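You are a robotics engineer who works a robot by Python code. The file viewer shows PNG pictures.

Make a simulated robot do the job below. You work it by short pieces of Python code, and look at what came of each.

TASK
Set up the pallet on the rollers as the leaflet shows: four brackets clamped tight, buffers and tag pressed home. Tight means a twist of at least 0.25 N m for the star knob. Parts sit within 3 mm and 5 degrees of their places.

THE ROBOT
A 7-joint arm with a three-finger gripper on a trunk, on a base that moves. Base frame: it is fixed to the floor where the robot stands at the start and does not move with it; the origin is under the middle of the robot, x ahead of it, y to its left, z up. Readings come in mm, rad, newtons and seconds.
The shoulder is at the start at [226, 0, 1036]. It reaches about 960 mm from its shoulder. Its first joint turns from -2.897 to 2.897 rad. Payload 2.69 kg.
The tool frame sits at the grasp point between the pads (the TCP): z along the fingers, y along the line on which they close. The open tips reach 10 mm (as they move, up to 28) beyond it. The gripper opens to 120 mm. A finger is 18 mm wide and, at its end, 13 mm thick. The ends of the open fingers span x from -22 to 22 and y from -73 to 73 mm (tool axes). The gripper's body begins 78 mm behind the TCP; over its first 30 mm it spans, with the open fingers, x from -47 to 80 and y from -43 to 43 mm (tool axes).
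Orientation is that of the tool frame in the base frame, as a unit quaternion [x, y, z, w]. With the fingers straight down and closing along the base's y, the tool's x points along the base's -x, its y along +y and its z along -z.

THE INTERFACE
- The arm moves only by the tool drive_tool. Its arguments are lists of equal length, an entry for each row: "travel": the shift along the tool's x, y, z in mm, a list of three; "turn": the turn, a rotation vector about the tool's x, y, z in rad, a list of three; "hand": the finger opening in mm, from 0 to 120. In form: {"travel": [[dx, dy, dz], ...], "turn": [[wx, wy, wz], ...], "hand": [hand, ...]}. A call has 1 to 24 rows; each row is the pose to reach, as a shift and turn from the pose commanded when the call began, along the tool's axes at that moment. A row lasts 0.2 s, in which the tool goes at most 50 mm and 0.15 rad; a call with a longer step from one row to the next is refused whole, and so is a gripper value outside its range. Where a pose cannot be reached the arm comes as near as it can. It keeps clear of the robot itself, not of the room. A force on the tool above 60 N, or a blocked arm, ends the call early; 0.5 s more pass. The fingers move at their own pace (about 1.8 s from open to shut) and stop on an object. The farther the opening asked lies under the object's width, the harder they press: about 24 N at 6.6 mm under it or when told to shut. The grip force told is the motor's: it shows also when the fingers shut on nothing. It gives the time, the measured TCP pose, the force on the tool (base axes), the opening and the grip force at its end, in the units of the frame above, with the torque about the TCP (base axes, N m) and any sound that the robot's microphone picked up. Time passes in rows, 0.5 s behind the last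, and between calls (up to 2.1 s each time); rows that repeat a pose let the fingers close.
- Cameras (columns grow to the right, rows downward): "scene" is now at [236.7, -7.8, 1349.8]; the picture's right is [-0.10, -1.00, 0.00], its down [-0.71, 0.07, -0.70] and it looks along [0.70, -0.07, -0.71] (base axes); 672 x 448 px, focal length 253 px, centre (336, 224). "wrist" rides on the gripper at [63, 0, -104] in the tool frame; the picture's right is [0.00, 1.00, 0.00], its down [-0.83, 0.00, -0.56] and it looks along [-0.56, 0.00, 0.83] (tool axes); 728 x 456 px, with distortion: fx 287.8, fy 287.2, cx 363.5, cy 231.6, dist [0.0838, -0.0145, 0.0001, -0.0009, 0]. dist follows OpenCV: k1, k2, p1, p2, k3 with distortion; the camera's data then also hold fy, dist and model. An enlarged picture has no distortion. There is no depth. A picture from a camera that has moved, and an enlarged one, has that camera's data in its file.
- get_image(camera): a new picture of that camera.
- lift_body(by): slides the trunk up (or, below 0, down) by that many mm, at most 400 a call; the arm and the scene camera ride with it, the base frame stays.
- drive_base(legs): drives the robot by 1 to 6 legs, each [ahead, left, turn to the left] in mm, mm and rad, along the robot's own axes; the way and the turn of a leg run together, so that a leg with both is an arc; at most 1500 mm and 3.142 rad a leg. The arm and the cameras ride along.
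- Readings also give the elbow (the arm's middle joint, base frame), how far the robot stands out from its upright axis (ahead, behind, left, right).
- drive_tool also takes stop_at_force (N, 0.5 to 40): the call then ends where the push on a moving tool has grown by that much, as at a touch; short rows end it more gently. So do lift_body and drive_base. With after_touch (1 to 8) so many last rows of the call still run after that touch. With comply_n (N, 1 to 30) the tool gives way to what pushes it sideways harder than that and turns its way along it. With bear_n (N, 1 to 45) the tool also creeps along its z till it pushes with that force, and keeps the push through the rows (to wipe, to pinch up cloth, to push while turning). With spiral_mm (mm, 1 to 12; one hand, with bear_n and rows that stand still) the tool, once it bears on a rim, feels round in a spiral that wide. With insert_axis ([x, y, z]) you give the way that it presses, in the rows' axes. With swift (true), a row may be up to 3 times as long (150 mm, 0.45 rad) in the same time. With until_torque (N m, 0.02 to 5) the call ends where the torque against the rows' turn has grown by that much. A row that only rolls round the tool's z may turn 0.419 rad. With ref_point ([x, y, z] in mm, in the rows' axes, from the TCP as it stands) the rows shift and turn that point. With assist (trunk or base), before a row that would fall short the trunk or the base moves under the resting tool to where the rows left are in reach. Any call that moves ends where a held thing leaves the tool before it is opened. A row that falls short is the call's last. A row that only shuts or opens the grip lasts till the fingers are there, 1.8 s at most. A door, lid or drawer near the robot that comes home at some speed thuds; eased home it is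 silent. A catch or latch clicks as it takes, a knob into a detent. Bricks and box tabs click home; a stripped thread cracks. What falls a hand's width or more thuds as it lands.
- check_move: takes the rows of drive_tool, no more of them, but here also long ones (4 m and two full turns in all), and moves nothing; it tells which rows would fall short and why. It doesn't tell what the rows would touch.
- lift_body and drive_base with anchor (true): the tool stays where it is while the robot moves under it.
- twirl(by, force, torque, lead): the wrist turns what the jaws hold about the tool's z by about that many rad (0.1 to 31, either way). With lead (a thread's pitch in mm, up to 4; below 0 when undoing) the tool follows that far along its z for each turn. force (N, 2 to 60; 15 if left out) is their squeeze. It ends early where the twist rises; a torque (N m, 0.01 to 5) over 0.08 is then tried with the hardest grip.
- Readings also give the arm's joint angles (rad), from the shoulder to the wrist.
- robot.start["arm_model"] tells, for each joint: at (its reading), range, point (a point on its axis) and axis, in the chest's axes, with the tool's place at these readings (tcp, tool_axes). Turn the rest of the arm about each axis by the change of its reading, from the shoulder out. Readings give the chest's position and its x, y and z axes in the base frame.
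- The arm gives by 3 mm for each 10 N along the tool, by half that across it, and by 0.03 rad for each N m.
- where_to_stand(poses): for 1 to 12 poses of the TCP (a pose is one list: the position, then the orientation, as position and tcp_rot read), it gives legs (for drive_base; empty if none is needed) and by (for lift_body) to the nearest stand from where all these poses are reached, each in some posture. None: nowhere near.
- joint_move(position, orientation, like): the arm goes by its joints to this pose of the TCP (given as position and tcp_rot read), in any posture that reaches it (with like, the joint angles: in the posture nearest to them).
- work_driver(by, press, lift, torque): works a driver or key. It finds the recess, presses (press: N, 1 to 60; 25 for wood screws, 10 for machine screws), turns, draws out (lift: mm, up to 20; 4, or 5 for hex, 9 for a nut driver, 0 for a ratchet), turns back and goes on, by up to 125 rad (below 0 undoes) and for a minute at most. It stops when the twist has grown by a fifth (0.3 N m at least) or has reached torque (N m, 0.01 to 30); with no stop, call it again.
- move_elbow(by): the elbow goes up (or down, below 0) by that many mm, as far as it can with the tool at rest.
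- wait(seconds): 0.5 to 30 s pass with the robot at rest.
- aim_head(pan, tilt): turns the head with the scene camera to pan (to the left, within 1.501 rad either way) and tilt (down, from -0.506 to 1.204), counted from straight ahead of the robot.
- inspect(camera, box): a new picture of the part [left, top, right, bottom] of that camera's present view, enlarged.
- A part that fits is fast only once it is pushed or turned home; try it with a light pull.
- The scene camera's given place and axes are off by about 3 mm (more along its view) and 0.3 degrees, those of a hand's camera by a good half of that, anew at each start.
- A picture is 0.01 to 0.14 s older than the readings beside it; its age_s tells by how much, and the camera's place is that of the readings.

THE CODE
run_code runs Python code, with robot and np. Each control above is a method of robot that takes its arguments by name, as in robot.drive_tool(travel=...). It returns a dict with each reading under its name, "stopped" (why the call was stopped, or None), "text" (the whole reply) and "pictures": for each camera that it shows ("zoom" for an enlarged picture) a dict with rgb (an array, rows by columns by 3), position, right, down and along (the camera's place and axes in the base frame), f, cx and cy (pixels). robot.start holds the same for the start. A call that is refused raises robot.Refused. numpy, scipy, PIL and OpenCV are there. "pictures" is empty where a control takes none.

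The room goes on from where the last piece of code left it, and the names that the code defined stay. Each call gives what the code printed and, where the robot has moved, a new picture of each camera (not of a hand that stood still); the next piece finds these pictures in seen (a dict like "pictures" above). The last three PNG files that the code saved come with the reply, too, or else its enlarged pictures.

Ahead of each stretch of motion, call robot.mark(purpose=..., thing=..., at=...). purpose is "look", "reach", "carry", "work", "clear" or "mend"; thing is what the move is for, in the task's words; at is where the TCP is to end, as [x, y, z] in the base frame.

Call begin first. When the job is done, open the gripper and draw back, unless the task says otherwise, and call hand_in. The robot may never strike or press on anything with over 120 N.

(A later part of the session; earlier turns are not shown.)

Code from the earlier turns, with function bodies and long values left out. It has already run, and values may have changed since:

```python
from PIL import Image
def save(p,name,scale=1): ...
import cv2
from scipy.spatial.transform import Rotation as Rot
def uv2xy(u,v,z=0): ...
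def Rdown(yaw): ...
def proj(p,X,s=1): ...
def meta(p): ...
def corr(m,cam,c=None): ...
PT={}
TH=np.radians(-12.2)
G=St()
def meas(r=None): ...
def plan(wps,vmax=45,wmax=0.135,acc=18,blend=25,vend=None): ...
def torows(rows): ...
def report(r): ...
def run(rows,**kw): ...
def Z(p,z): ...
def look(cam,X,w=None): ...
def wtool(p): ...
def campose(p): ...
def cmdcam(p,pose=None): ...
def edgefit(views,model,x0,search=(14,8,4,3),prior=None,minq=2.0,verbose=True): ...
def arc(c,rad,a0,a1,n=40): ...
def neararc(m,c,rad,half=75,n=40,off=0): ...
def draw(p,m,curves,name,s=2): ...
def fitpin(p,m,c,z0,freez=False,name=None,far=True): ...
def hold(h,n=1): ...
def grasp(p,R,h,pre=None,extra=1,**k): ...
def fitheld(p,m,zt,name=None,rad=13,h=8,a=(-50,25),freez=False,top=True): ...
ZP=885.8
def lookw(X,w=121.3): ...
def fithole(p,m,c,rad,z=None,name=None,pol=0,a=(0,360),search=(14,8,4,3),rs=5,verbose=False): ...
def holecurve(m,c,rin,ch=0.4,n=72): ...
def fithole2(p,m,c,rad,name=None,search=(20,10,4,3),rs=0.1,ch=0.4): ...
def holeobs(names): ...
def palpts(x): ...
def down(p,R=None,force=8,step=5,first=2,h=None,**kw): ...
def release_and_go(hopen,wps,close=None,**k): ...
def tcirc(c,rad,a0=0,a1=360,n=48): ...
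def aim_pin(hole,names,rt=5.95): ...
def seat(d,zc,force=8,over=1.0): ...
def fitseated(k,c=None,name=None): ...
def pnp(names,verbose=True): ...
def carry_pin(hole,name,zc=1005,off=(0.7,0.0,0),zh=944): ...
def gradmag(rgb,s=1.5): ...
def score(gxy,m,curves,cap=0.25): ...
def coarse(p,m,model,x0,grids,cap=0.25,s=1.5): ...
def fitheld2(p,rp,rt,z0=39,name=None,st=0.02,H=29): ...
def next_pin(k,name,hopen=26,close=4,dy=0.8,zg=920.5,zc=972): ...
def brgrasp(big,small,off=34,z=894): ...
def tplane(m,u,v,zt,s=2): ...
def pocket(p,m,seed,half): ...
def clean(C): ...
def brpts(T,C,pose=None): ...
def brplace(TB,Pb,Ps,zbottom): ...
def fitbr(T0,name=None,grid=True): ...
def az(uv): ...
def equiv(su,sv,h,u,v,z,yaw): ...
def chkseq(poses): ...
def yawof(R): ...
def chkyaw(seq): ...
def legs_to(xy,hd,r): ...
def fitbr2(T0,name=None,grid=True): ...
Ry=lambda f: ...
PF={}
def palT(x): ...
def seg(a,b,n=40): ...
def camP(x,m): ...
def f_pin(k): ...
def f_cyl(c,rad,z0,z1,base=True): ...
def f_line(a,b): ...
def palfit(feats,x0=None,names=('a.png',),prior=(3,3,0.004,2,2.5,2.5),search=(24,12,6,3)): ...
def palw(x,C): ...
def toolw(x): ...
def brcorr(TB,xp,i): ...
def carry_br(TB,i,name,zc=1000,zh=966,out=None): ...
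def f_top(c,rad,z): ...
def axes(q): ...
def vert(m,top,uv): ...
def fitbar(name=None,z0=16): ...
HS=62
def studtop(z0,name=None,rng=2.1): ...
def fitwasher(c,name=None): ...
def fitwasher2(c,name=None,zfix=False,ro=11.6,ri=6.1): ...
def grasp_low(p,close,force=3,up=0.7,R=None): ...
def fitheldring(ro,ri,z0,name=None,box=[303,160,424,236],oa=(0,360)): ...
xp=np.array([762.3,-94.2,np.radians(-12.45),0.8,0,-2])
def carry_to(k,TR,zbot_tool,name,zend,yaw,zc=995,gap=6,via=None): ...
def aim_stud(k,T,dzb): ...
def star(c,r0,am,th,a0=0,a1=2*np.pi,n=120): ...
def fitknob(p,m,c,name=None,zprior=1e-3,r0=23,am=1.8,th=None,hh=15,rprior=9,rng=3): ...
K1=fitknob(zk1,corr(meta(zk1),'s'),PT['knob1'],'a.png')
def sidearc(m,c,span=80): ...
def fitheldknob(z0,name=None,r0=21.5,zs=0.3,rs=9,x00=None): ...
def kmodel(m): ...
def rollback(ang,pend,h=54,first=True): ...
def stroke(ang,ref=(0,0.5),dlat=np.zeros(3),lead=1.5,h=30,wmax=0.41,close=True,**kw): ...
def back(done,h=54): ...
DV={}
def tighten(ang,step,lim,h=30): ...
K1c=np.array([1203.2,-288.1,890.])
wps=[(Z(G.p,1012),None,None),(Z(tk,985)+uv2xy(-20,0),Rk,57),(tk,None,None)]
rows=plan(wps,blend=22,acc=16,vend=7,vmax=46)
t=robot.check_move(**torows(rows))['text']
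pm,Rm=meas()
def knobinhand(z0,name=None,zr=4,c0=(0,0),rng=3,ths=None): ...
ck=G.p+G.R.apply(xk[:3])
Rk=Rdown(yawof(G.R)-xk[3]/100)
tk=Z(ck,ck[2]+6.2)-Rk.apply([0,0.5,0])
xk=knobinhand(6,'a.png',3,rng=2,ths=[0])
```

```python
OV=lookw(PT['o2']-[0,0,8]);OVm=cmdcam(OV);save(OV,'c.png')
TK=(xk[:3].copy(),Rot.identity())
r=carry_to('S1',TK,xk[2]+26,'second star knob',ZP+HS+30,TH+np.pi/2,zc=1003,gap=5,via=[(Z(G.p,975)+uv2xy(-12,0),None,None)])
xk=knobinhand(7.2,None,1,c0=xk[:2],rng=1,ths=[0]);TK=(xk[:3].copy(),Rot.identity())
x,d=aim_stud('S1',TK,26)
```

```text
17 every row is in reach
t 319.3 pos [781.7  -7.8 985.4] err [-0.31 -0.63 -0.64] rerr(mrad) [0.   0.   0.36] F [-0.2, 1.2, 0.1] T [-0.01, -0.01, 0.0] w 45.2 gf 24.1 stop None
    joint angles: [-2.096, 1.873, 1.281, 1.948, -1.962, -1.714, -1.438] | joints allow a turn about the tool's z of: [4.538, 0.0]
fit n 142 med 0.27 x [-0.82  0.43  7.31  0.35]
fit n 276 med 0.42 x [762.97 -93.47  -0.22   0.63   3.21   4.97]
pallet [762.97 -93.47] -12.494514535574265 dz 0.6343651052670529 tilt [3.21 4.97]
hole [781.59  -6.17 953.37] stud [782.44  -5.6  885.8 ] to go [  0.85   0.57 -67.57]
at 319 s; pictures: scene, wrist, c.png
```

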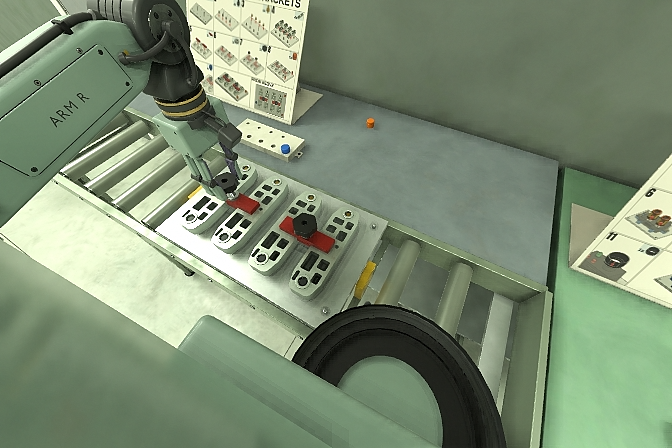

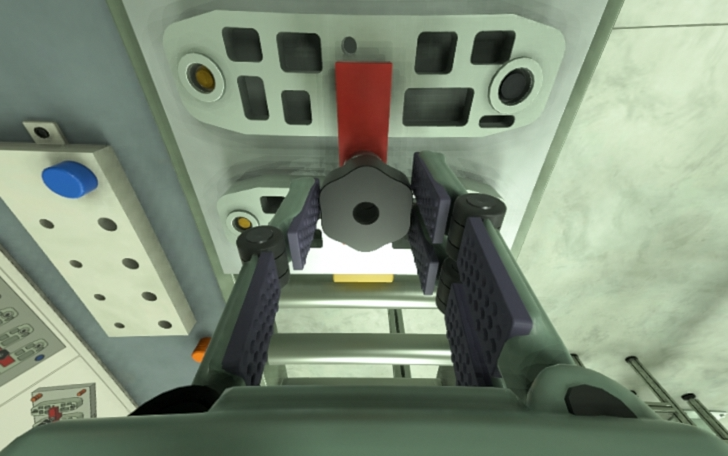

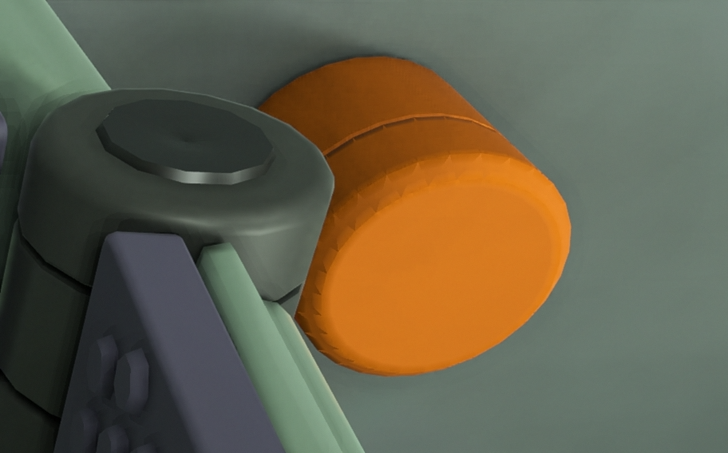

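```python
z0=G.p[2];dd=np.array([0.45,0.2,0])
rows=[(G.p+dd-[0,0,z],G.R,G.h) for z in (1,3,4.5,6,7.5,9,10.5,12)]
e0=meas()[0]-G.p
r=run(rows,stop_at_force=5)
if r['stopped']: G.p[2]=meas()[0][2]-e0[2]
print('went down',z0-G.p[2])
xk=knobinhand(7.2,None,1,c0=xk[:2],rng=1,ths=[0]);TK=(xk[:3].copy(),Rot.identity())
x,d=aim_stud('S1',TK,26)
zs_=look('scene',Z(palw(xp,PF['S2']),940),60);save(zs_,'b.png')
```

```text
t 321.1 pos [783.   -7.2 975. ] err [ 0.54 -0.23  0.96] rerr(mrad) [ 2.51 -3.11 -0.89] F [0.3, -0.3, 1.7] T [0.02, 0.08, -0.01] w 45.2 gf 23.7 stop None
    joint angles: [-2.093, 1.859, 1.295, 1.96, -1.943, -1.703, -1.443] | joints allow a turn about the tool's z of: [4.538, 0.0]
went down 12.0
fit n 146 med 0.27 x [-0.73  0.44  7.18  0.18]
fit n 246 med 0.29 x [763.51 -92.9   -0.22   2.88   2.37   0.85]
pallet [763.51 -92.9 ] -12.396188934905252 dz 2.8845550112157943 tilt [2.37 0.85]
hole [782.15  -6.09 943.75] stud [782.83  -4.99 885.8 ] to go [  0.68   1.09 -57.95]
at 321 s; pictures: scene, wrist, b.png
```

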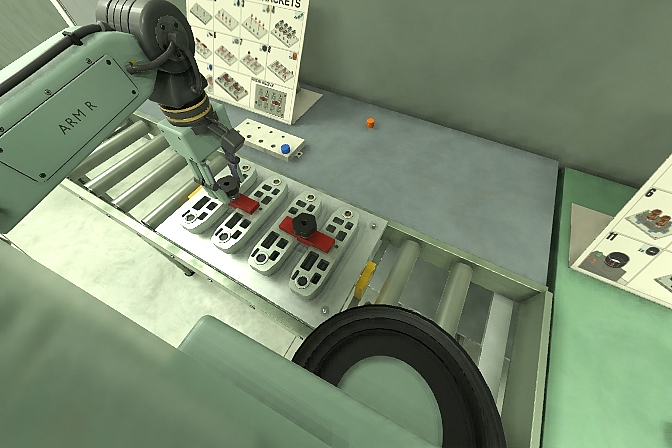

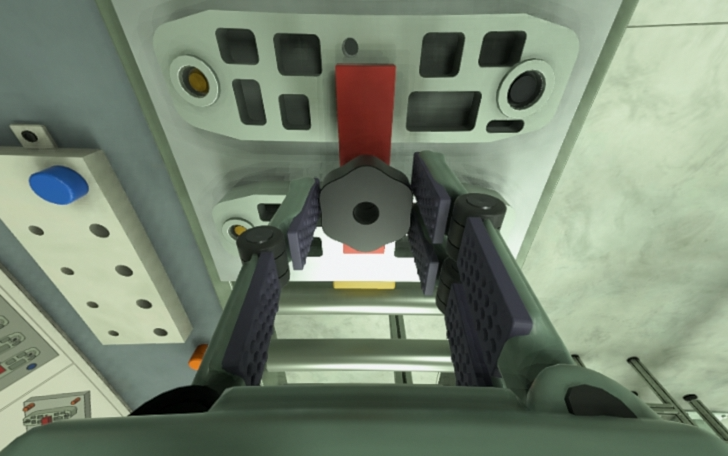

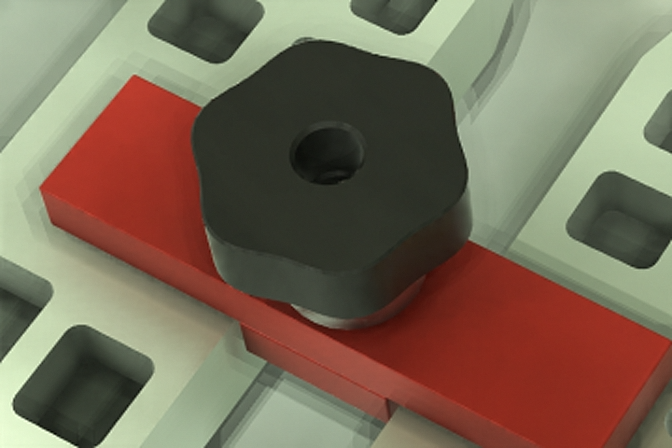

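```python
robot.mark(purpose='work',thing='second star knob',at=list(G.p-[0,0,6.3]))
r,dn=stroke(4.3,ref=(-0.75,0.45),dlat=np.array([0.1,0.2,0.3]),close=False,until_torque=0.15)
th=np.linspace(0,-4.75,14)[1:]
print(robot.check_move(travel=[[0,0,0]]*13,turn=[[0,0,float(t)] for t in th],hand=[54]*13)['text'])
```

```text
t 323.9 pos [783.   -5.8 974.6] err [ 0.08 -0.45  1.59] rerr(mrad) [ 2.19 -1.79 -1.12] F [3.0, -0.9, 2.2] T [0.0, 0.02, 0.03] w 45.2 gf 23.4 stop None
    joint angles: [-2.054, 1.754, 1.227, 1.953, -1.876, -1.812, 2.826] | joints allow a turn about the tool's z of: [0.175, -1.047]
every row is in reach
at 324 s; pictures: scene, wrist
```

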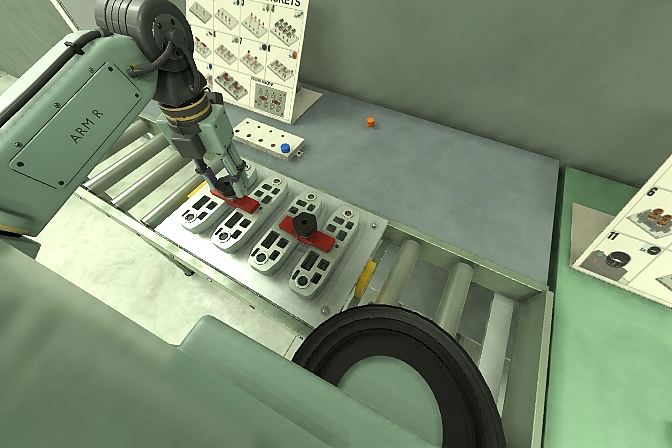

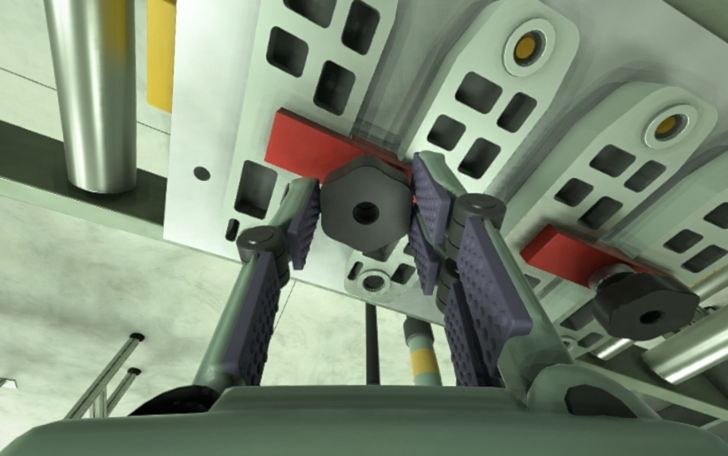

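```python
p=lookw(Z(palw(xp,PF['S2']),940));im=np.clip((p['rgb']/255.)**0.7*255*1.1,0,255).astype('uint8');Image.fromarray(im).resize((1456,906),Image.LANCZOS).save('a.png')
FS1b=[f_line([-120,210,0],[-70,210,0]),f_line([-50,210,0],[0,210,0]),f_line([0,210,0],[40,210,0]),f_line([-130,165,0],[-130,205,0]),f_top(PF['B2'],3.95,29),f_top(PF['B3'],3.95,29),f_top(PF['F2'],5.95,29),f_line([-130,0,0],[-130,20,0])]
x=palfit(FS1b,xp,search=(20,12,6,3),prior=(3,3,0.006,3,6,6),names=('c.png',))
p=lookw(palT(x)(PF['tag']));m=cmdcam(p)
def model(y,iv): return [(palT(x)(arc([y[0],y[1],0],y[2],0,6.28,50)),0)]
y=edgefit([(p['rgb'],m)],model,[-60,189,5.6],search=(14,8,4,3));draw(p,m,model(y,0),'b.png',1)
xk=knobinhand(7.2,None,1,c0=xk[:2],rng=1,ths=[0]);print(brpts((xk[:3],Rot.identity()),np.array([[0,0,26.]]),toolw(x))[0],palw(x,PF['S1']))
```

```text
fit n 325 med 0.54 x [762.47 -93.81  -0.21   2.6   -0.34  -2.87]
pallet [762.47 -93.81] -12.21808068992416 dz 2.5973258648522832 tilt [-0.34 -2.87]
fit n 50 med 0.25 x [-60.28 189.21   5.53]
fit n 146 med 0.25 x [-0.65  0.47  7.05  0.09]
[782.48  -5.96 942.56] [781.51  -5.84 885.8 ]
at 324 s; pictures: a.png, c.png, b.png
```

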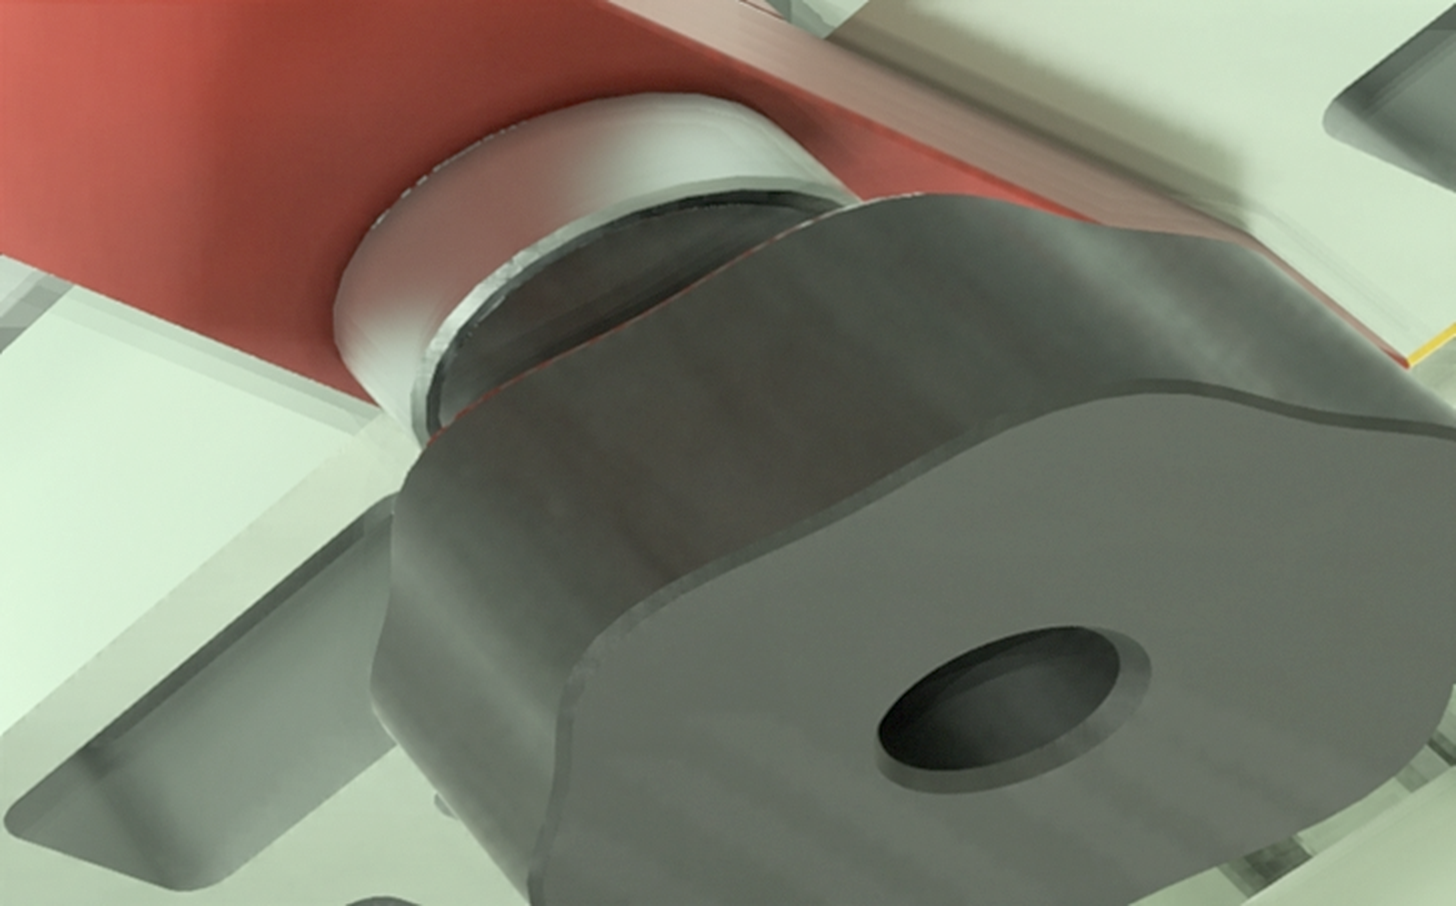

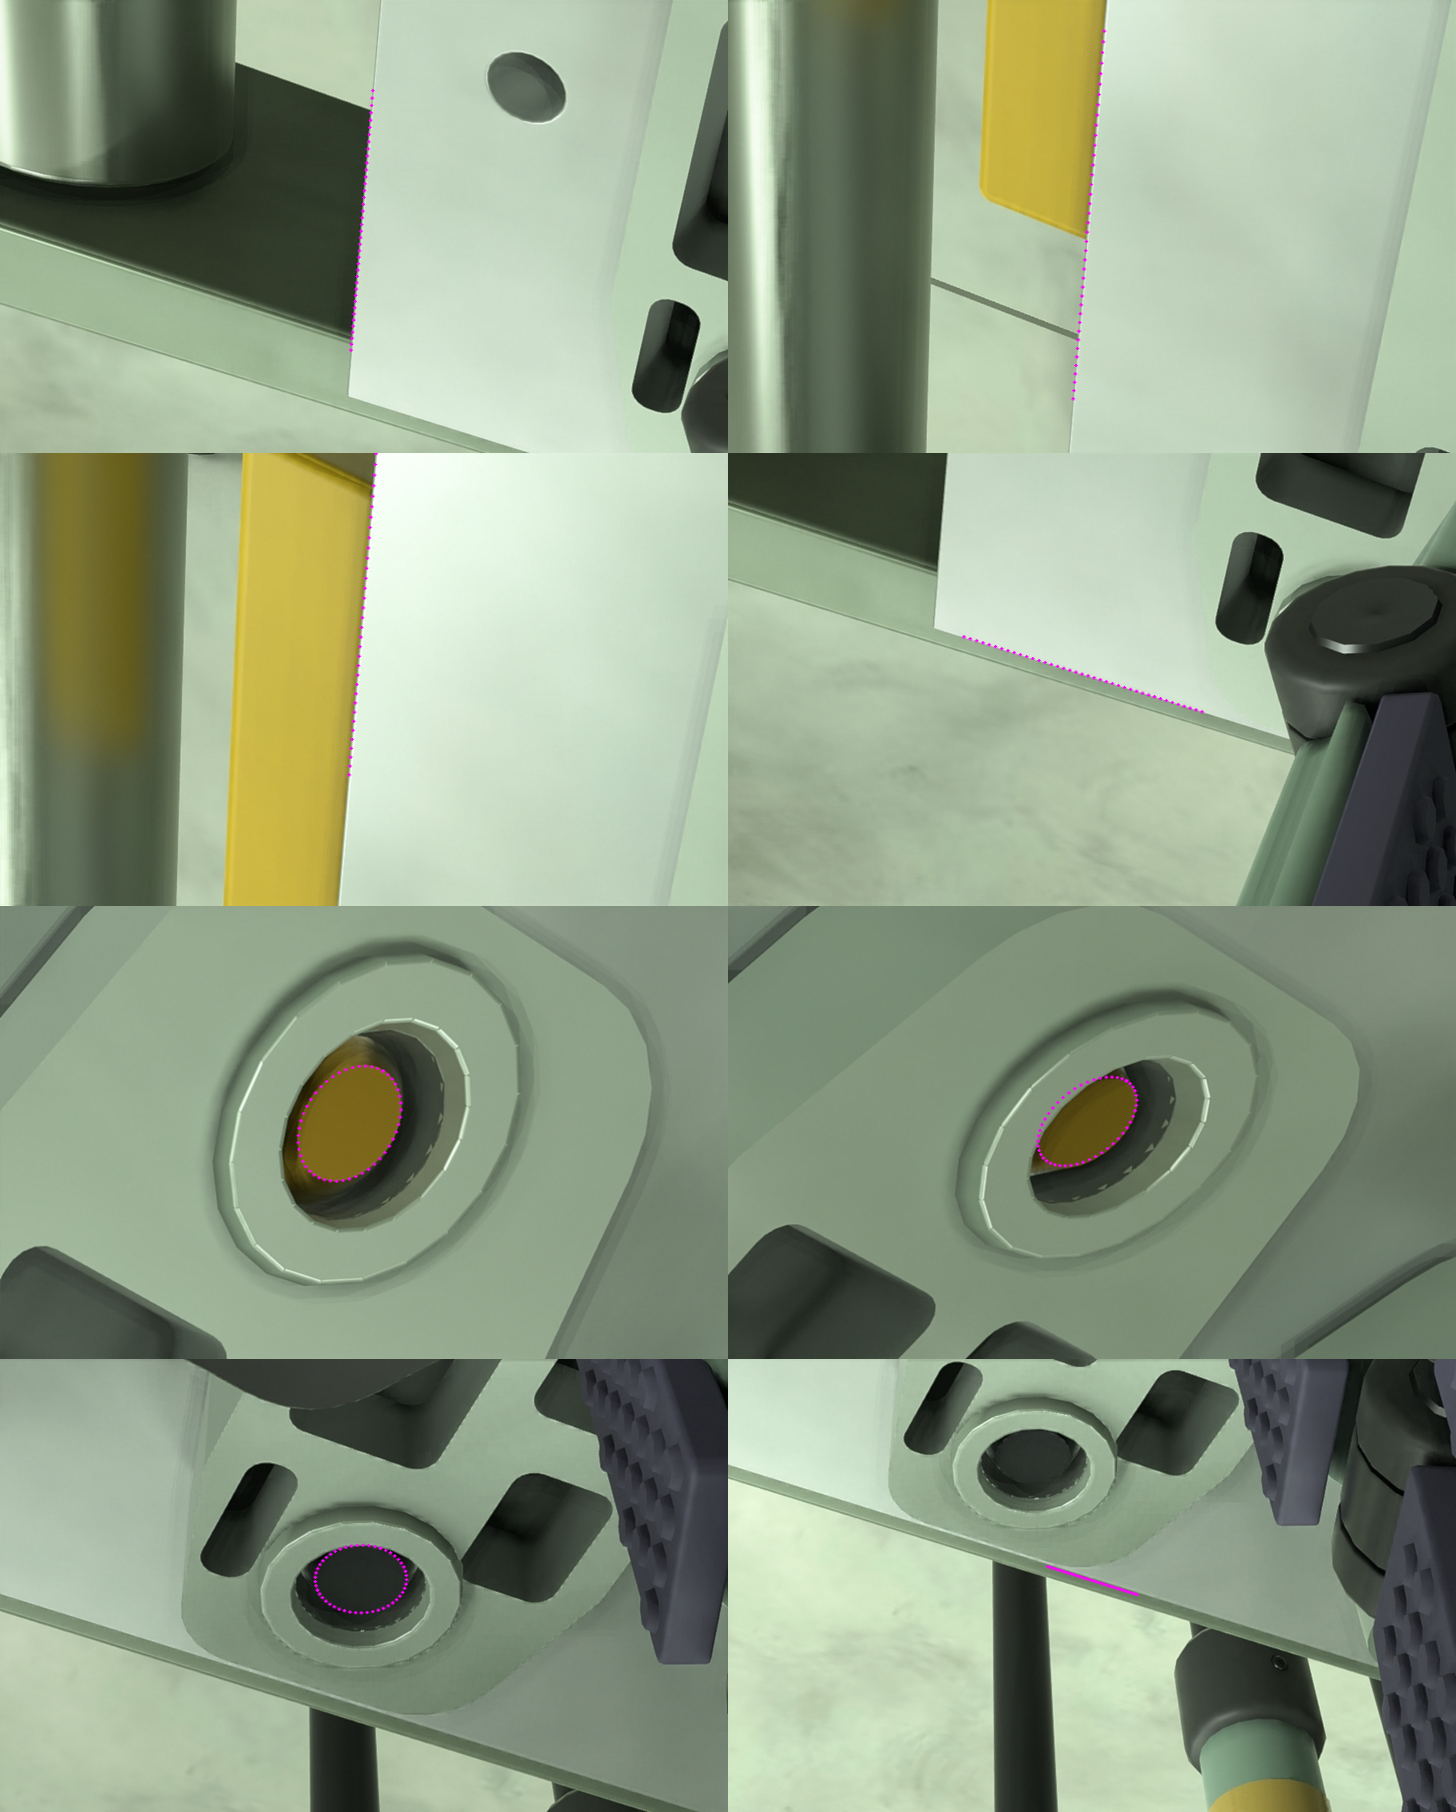

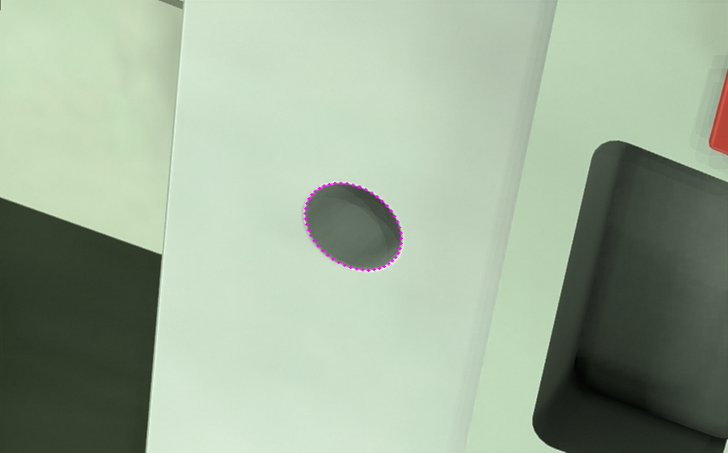

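```python
PF['tag']=np.array([-60.15,189.1,0])
c=G.p+G.R.apply([-0.7,0.46,0])+[0.2,0,0];R2=G.R*Rot.from_rotvec([0,0,-4.75])
r=rollback(-4.75,c-R2.apply([0,0.5,0]))
for i in range(4):
    r,dn=stroke(4.75,until_torque=0.15)
    if r['stopped']: break
    back(dn)
xk=knobinhand(6,'a.png',3);print(G.p,G.p[2]+2.3-xk[2]-26)
```

```text
t 328.4 pos [783.2  -6.  973.4] err [ 0.18 -0.17  0.39] rerr(mrad) [-0.  -0.  -1.7] F [0.0, 0.4, -0.7] T [0.0, 0.05, -0.01] w 54.1 gf 0.0 stop None
    joint angles: [-2.098, 1.883, 1.316, 1.955, -1.958, -1.677, -1.878] | joints allow a turn about the tool's z of: [4.887, 0.0]
t 332.1 pos [780.7  -5.4 972.3] err [-1.73  0.05  0.42] rerr(mrad) [ 0.    0.   -3.11] F [-3.6, 2.3, -0.2] T [0.02, -0.02, 0.02] w 44.7 gf 23.6 stop None
    joint angles: [-2.065, 1.768, 1.244, 1.958, -1.883, -1.791, 2.833] | joints allow a turn about the tool's z of: [0.175, -0.873]
t 336.2 pos [782.5  -5.9 971.7] err [-0.52 -0.07 -0.18] rerr(mrad) [5.28 3.48 8.31] F [0.0, -0.3, 0.0] T [0.0, 0.0, -0.02] w 53.6 gf 0.1 stop None
    joint angles: [-2.093, 1.878, 1.312, 1.958, -1.95, -1.686, -1.895] | joints allow a turn about the tool's z of: [4.887, 0.0]
t 339.8 pos [781.4  -6.  970.5] err [-1.03 -0.55 -0.24] rerr(mrad) [-3.38 -6.37 -1.12] F [0.0, 0.3, -0.2] T [-0.31, -0.04, 0.05] w 45.1 gf 23.9 stop None
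    joint angles: [-2.065, 1.756, 1.241, 1.963, -1.876, -1.792, 2.826] | joints allow a turn about the tool's z of: [0.175, -0.873]
t 343.4 pos [782.2  -7.2 972. ] err [-0.82 -1.37  1.26] rerr(mrad) [ 4.38 -0.9  -1.7 ] F [0.1, 0.2, 0.1] T [-0.02, 0.0, -0.01] w 54.2 gf 0.0 stop None
    joint angles: [-2.094, 1.871, 1.311, 1.963, -1.943, -1.684, -1.888] | joints allow a turn about the tool's z of: [4.887, -0.175]
t 347.0 pos [782.   -5.8 969.1] err [-0.43 -0.35 -0.51] rerr(mrad) [-2.19  1.79 -3.11] F [-4.5, 1.0, 0.2] T [0.0, -0.02, 0.03] w 44.8 gf 24.4 stop None
    joint angles: [-2.061, 1.766, 1.243, 1.955, -1.881, -1.796, 2.831] | joints allow a turn about the tool's z of: [0.175, -0.873]
t 351.2 pos [783.6  -7.2 969.4] err [ 0.58 -1.37 -0.21] rerr(mrad) [ 3.14 -2.47  1.11] F [-0.5, 0.7, -0.1] T [-0.04, 0.0, 0.02] w 53.5 gf 0.1 stop None
    joint angles: [-2.096, 1.881, 1.312, 1.958, -1.955, -1.681, -1.887] | joints allow a turn about the tool's z of: [4.887, 0.0]
t 355.0 pos [783.   -5.9 968.5] err [ 0.57 -0.45  0.02] rerr(mrad) [ 0.2  -1.99 -1.12] F [-0.4, -0.8, 0.5] T [-0.03, -0.04, 0.07] w 45.1 gf 23.6 stop None
    joint angles: [-2.061, 1.765, 1.241, 1.955, -1.881, -1.796, 2.827] | joints allow a turn about the tool's z of: [0.175, -0.873]
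t 358.6 pos [783.   -4.8 968.4] err [-0.02  1.03 -0.08] rerr(mrad) [2.81 0.33 3.92] F [-0.6, -0.1, -0.5] T [0.0, 0.0, 0.0] w 54.1 gf 0.1 stop None
    joint angles: [-2.094, 1.874, 1.311, 1.955, -1.95, -1.686, -1.888] | joints allow a turn about the tool's z of: [4.887, 0.0]
fit n 143 med 0.26 x [  0.53   1.29   5.79 -30.14]
[783.02  -5.83 968.48] 938.9816465906882
at 359 s; pictures: scene, wrist, a.png
```

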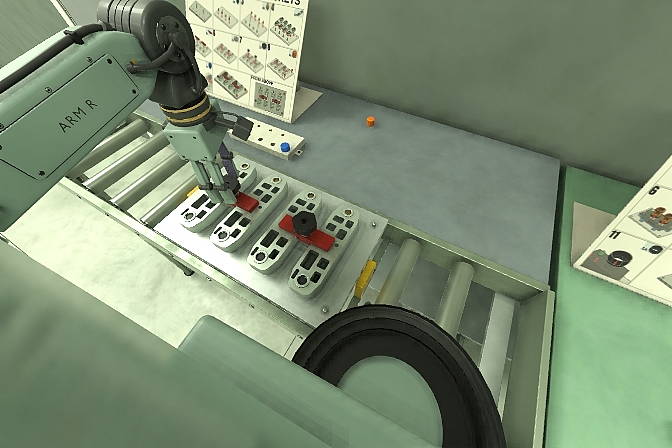

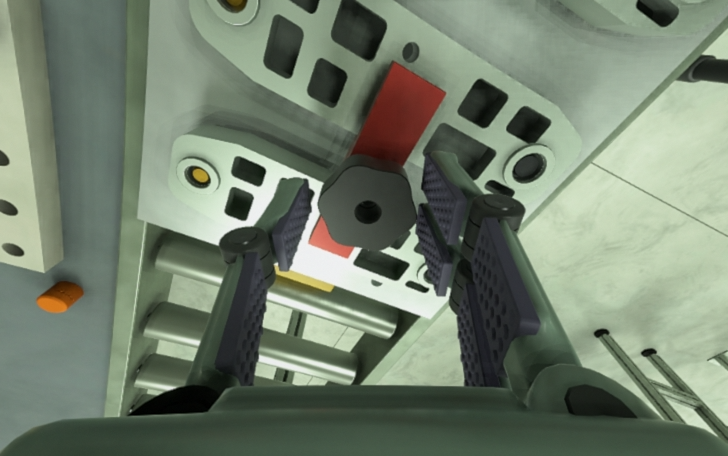

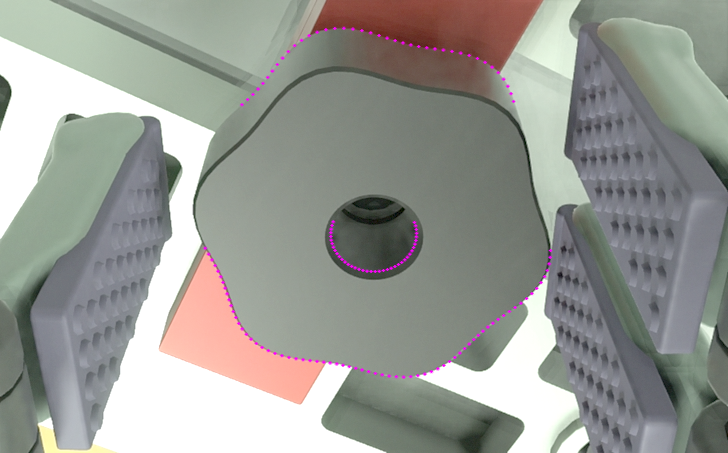

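```python
th=np.cumsum([0.2,0.4,0.4,0.35,0.25,0.2]+[0.12]*17)
y0=yawof(meas()[1])
r=robot.drive_tool(travel=[[0,0,0]]+[[0,0,float(t*1.5/2/np.pi)] for t in th],turn=[[0,0,0]]+[[0,0,float(t)] for t in th],hand=[30]*24,ref_point=[0.,0.5,0.],until_torque=0.28)
G.r=r;done=(y0-yawof(meas()[1])+0.3)%(2*np.pi)-0.3;print('turned',done)
pm,Rm=meas();G.p=pm.copy();G.R=Rm;G.h=30;report(r)
if r['stopped']:
    r=tighten(0.24,0.06,1.0)
xk=knobinhand(6,'a.png',3);print('angle',(xk[3]/100)%(np.pi/3),'no slip',(-0.3014)%(np.pi/3))
```

```text
turned 2.1799048205752456
t 362.2 pos [781.1  -6.8 967.7] err [0. 0. 0.] rerr(mrad) [0. 0. 0.] F [-1.4, 1.1, -0.4] T [0.02, -0.01, -0.21] w 44.9 gf 23.7 stop stopped in row 11: the torque grew by the amount asked; the commanded pose is now the measured one
    joint angles: [-2.079, 1.803, 1.269, 1.965, -1.902, -1.751, 0.264] | joints allow a turn about the tool's z of: [2.793, -0.524] | stopped in row 11: the torque grew by the amount asked; the commanded pose is now the measured one
   turned 0.21843799077657838
t 363.5 pos [781.4  -6.2 968.2] err [0.3  0.6  0.56] rerr(mrad) [ 2.25  1.37 21.56] F [0.3, -0.5, 0.5] T [-0.24, 0.0, 0.34] w 44.9 gf 23.9 stop None
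    mean force: [0.05, 0.11, 0.35] | joint angles: [-2.087, 1.831, 1.288, 1.963, -1.92, -1.721, 0.497] | joints allow a turn about the tool's z of: [2.443, -0.175]
fit n 146 med 0.26 x [  0.51   0.06   6.06 -30.14]
angle 0.7457642444266124 no slip 0.7457975511965976
at 364 s; pictures: scene, wrist, a.png
```

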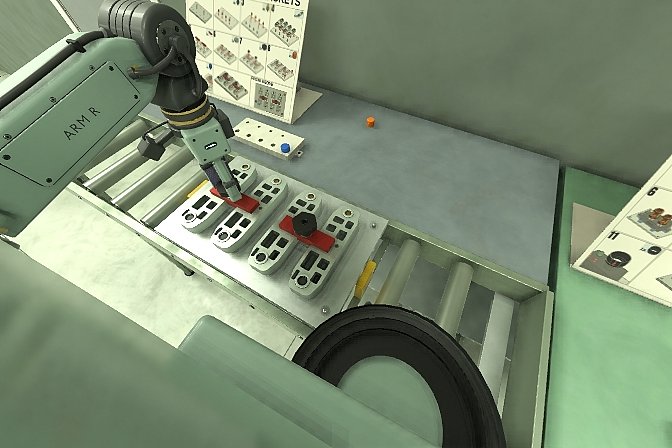

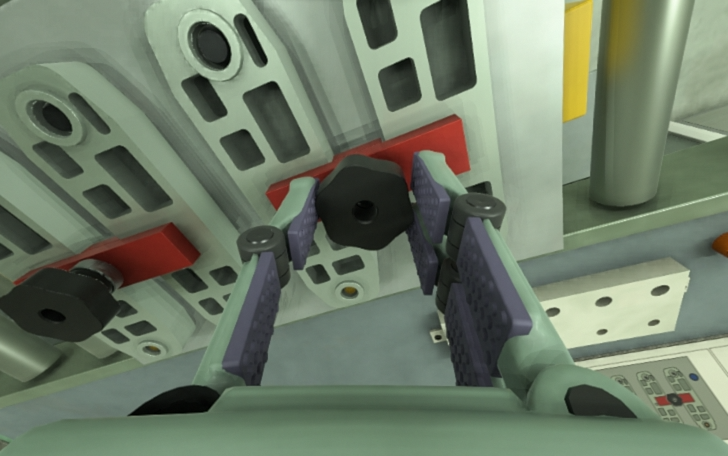

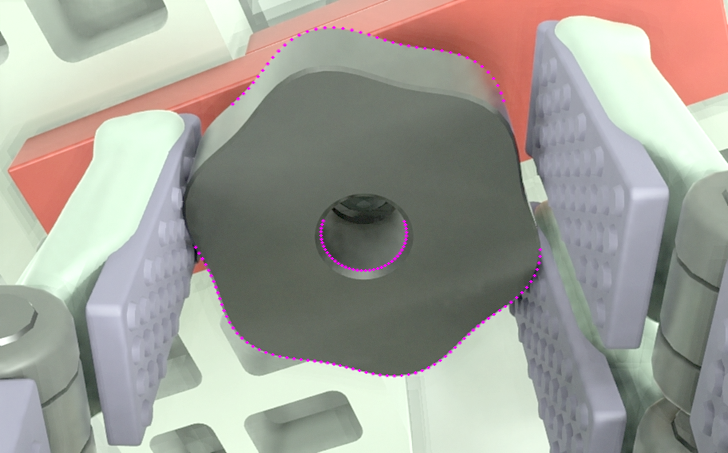

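```python
r=tighten(0.26,0.052,1.0)
xk=knobinhand(6,None,3);print('angle',(xk[3]/100)%(np.pi/3))
```

```text
turned 0.2584230063633158
t 365.0 pos [781.4  -6.6 968.1] err [0.3  0.2  0.52] rerr(mrad) [ 3.    2.94 23.14] F [-1.4, -1.1, 2.0] T [0.27, -0.46, 0.53] w 44.9 gf 24.0 stop None
    mean force: [-0.31, 0.29, 2.16] | joint angles: [-2.079, 1.801, 1.271, 1.963, -1.901, -1.751, 0.74] | joints allow a turn about the tool's z of: [2.269, -0.524]
fit n 147 med 0.25 x [  0.48   0.08   6.06 -30.71]
angle 0.7401400237451282
at 365 s; pictures: scene, wrist, 628_zoom.png
```

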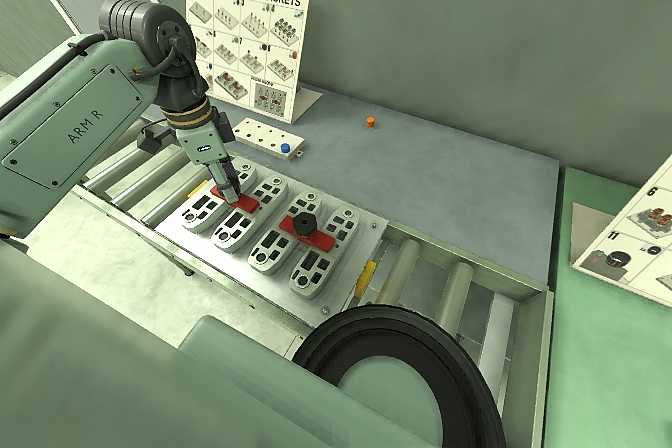

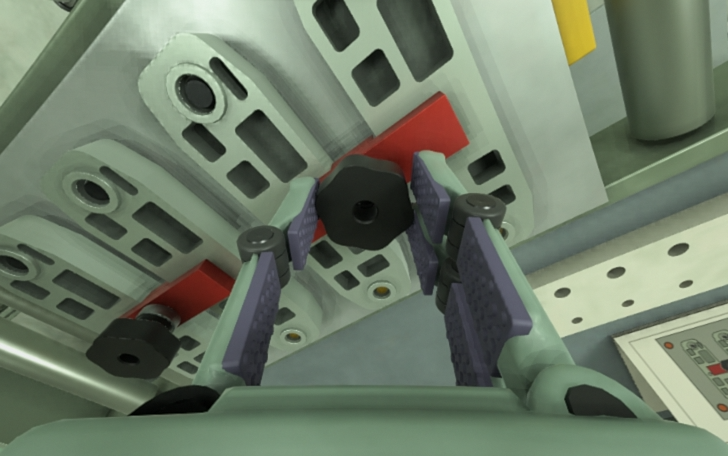

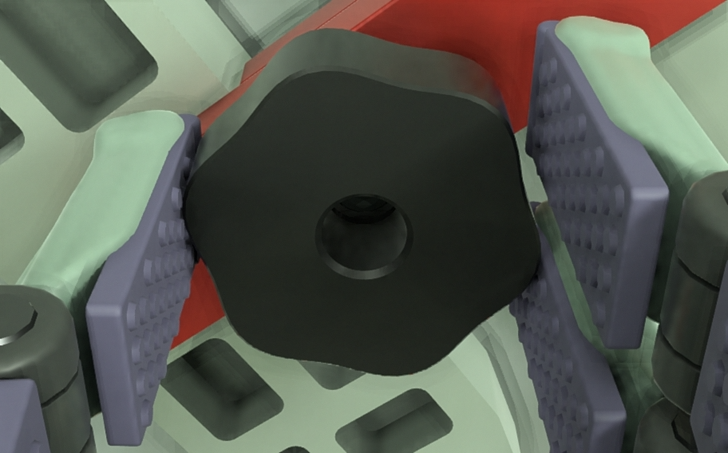

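```python
def ortho(p,m,T,xr,yr,z,s=4):
    xs=np.arange(xr[1],xr[0],-1/s);ys=np.arange(yr[1],yr[0],-1/s)
    Y,X=np.meshgrid(ys,xs);P=T(np.c_[X.ravel(),Y.ravel(),0*X.ravel()+z]);uv=proj(m,P)-0.5
    return cv2.remap(p['rgb'],uv[:,0].reshape(X.shape).astype('f4'),uv[:,1].reshape(X.shape).astype('f4'),cv2.INTER_CUBIC)
def grid(im,xr,yr,s,st=10):
    im=im.copy()
    for x_ in range(int(np.ceil(xr[0]/st))*st,int(xr[1])+1,st):
        r_=int((xr[1]-x_)*s);cv2.line(im,(0,r_),(im.shape[1],r_),(255,0,255) if x_%50==0 else (0,160,255),1);cv2.putText(im,str(x_),(2,r_-2),0,0.4,(255,0,0),1)
    for y_ in range(int(np.ceil(yr[0]/st))*st,int(yr[1])+1,st):
        c_=int((yr[1]-y_)*s);cv2.line(im,(c_,0),(c_,im.shape[0]),(255,0,255) if y_%50==0 else (0,160,255),1);cv2.putText(im,str(y_),(c_+1,12),0,0.35,(255,0,0),1)
    return im
z4=look('scene',palw(xp,[0,-150,20]),140);m4=corr(meta(z4),'s')
xr=(-135,135);yr=(-215,-85)
im=ortho(z4,m4,lambda C:palw(xp,C),xr,yr,30,4);Image.fromarray(grid(im,xr,yr,4)).save('a.png')
save(z4,'b.png',2)
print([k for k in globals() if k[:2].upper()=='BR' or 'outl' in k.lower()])
```

```text
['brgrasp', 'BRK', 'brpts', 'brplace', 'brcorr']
at 365 s; pictures: a.png, b.png
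```

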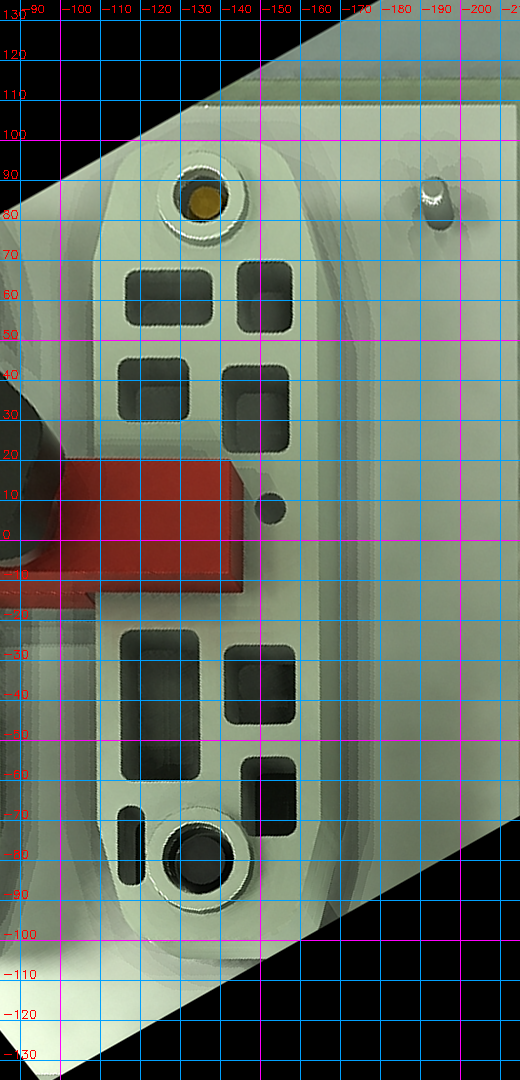

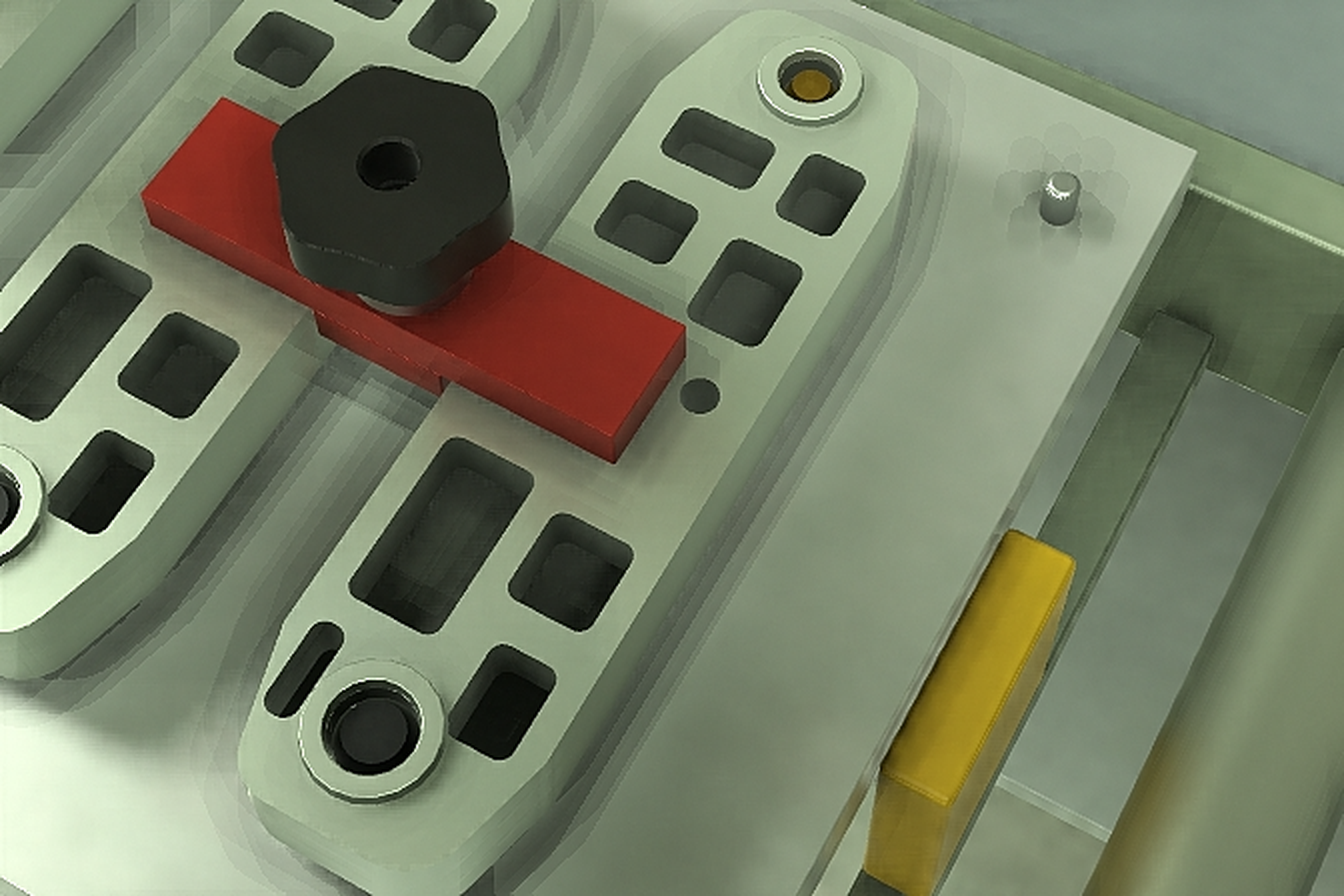

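```python
def palT2(x,gp):
    Rt=Rot.from_rotvec([x[4]/1000,x[5]/1000,0]);Rp=Rot.from_euler('z',x[2]);o=np.array([x[0],x[1],ZP])
    f=lambda C: gp+Rt.inv().apply(o+Rp.apply(C)-gp-[0,0,x[3]])
    inv=lambda W: Rp.inv().apply(Rt.apply(W-gp)+gp+[0,0,x[3]]-o)
    return f,inv
def dowelcurves(cam,c,rad=4,h=10,rt=2.7):
    o=f_cyl(c,rad,0.5,h-2)[0](cam)
    d=cam-c;a=np.arctan2(d[1],d[0])
    return o+[arc(c+[0,0,h],rt,0,6.28,30)]
for k,nm in (('dB','a.png'),('dF','b.png')):
    p,m,x_,gp=DV[k];f,inv=palT2(x_,gp);cam=inv(np.array(m['position']))
    p=dict(p);p['rgb']=np.clip(p['rgb']*1.6,0,255).astype('uint8')
    def model(y,iv): return [(f(C),0) for C in dowelcurves(cam,np.array([y[0],y[1],0]),y[2],y[3],y[4])]
    y0=coarse(p,m,model,[PF[k][0],PF[k][1],4,10,2.7],[np.arange(-2,2.1,0.25),np.arange(-2,2.1,0.25)],cap=2,s=1.5)
    y=edgefit([(p['rgb'],m)],model,y0,search=(6,4,3),minq=0.5,prior=[9,9,1,2,1]);draw(p,m,model(y,0),nm,2)
```

```text
fit n 84 med 0.47 x [ 100.48 -189.28    3.93   11.15    2.7 ]
fit n 94 med 0.23 x [-100.33 -190.08    4.06    9.81    2.81]
at 365 s; pictures: a.png, b.png
```

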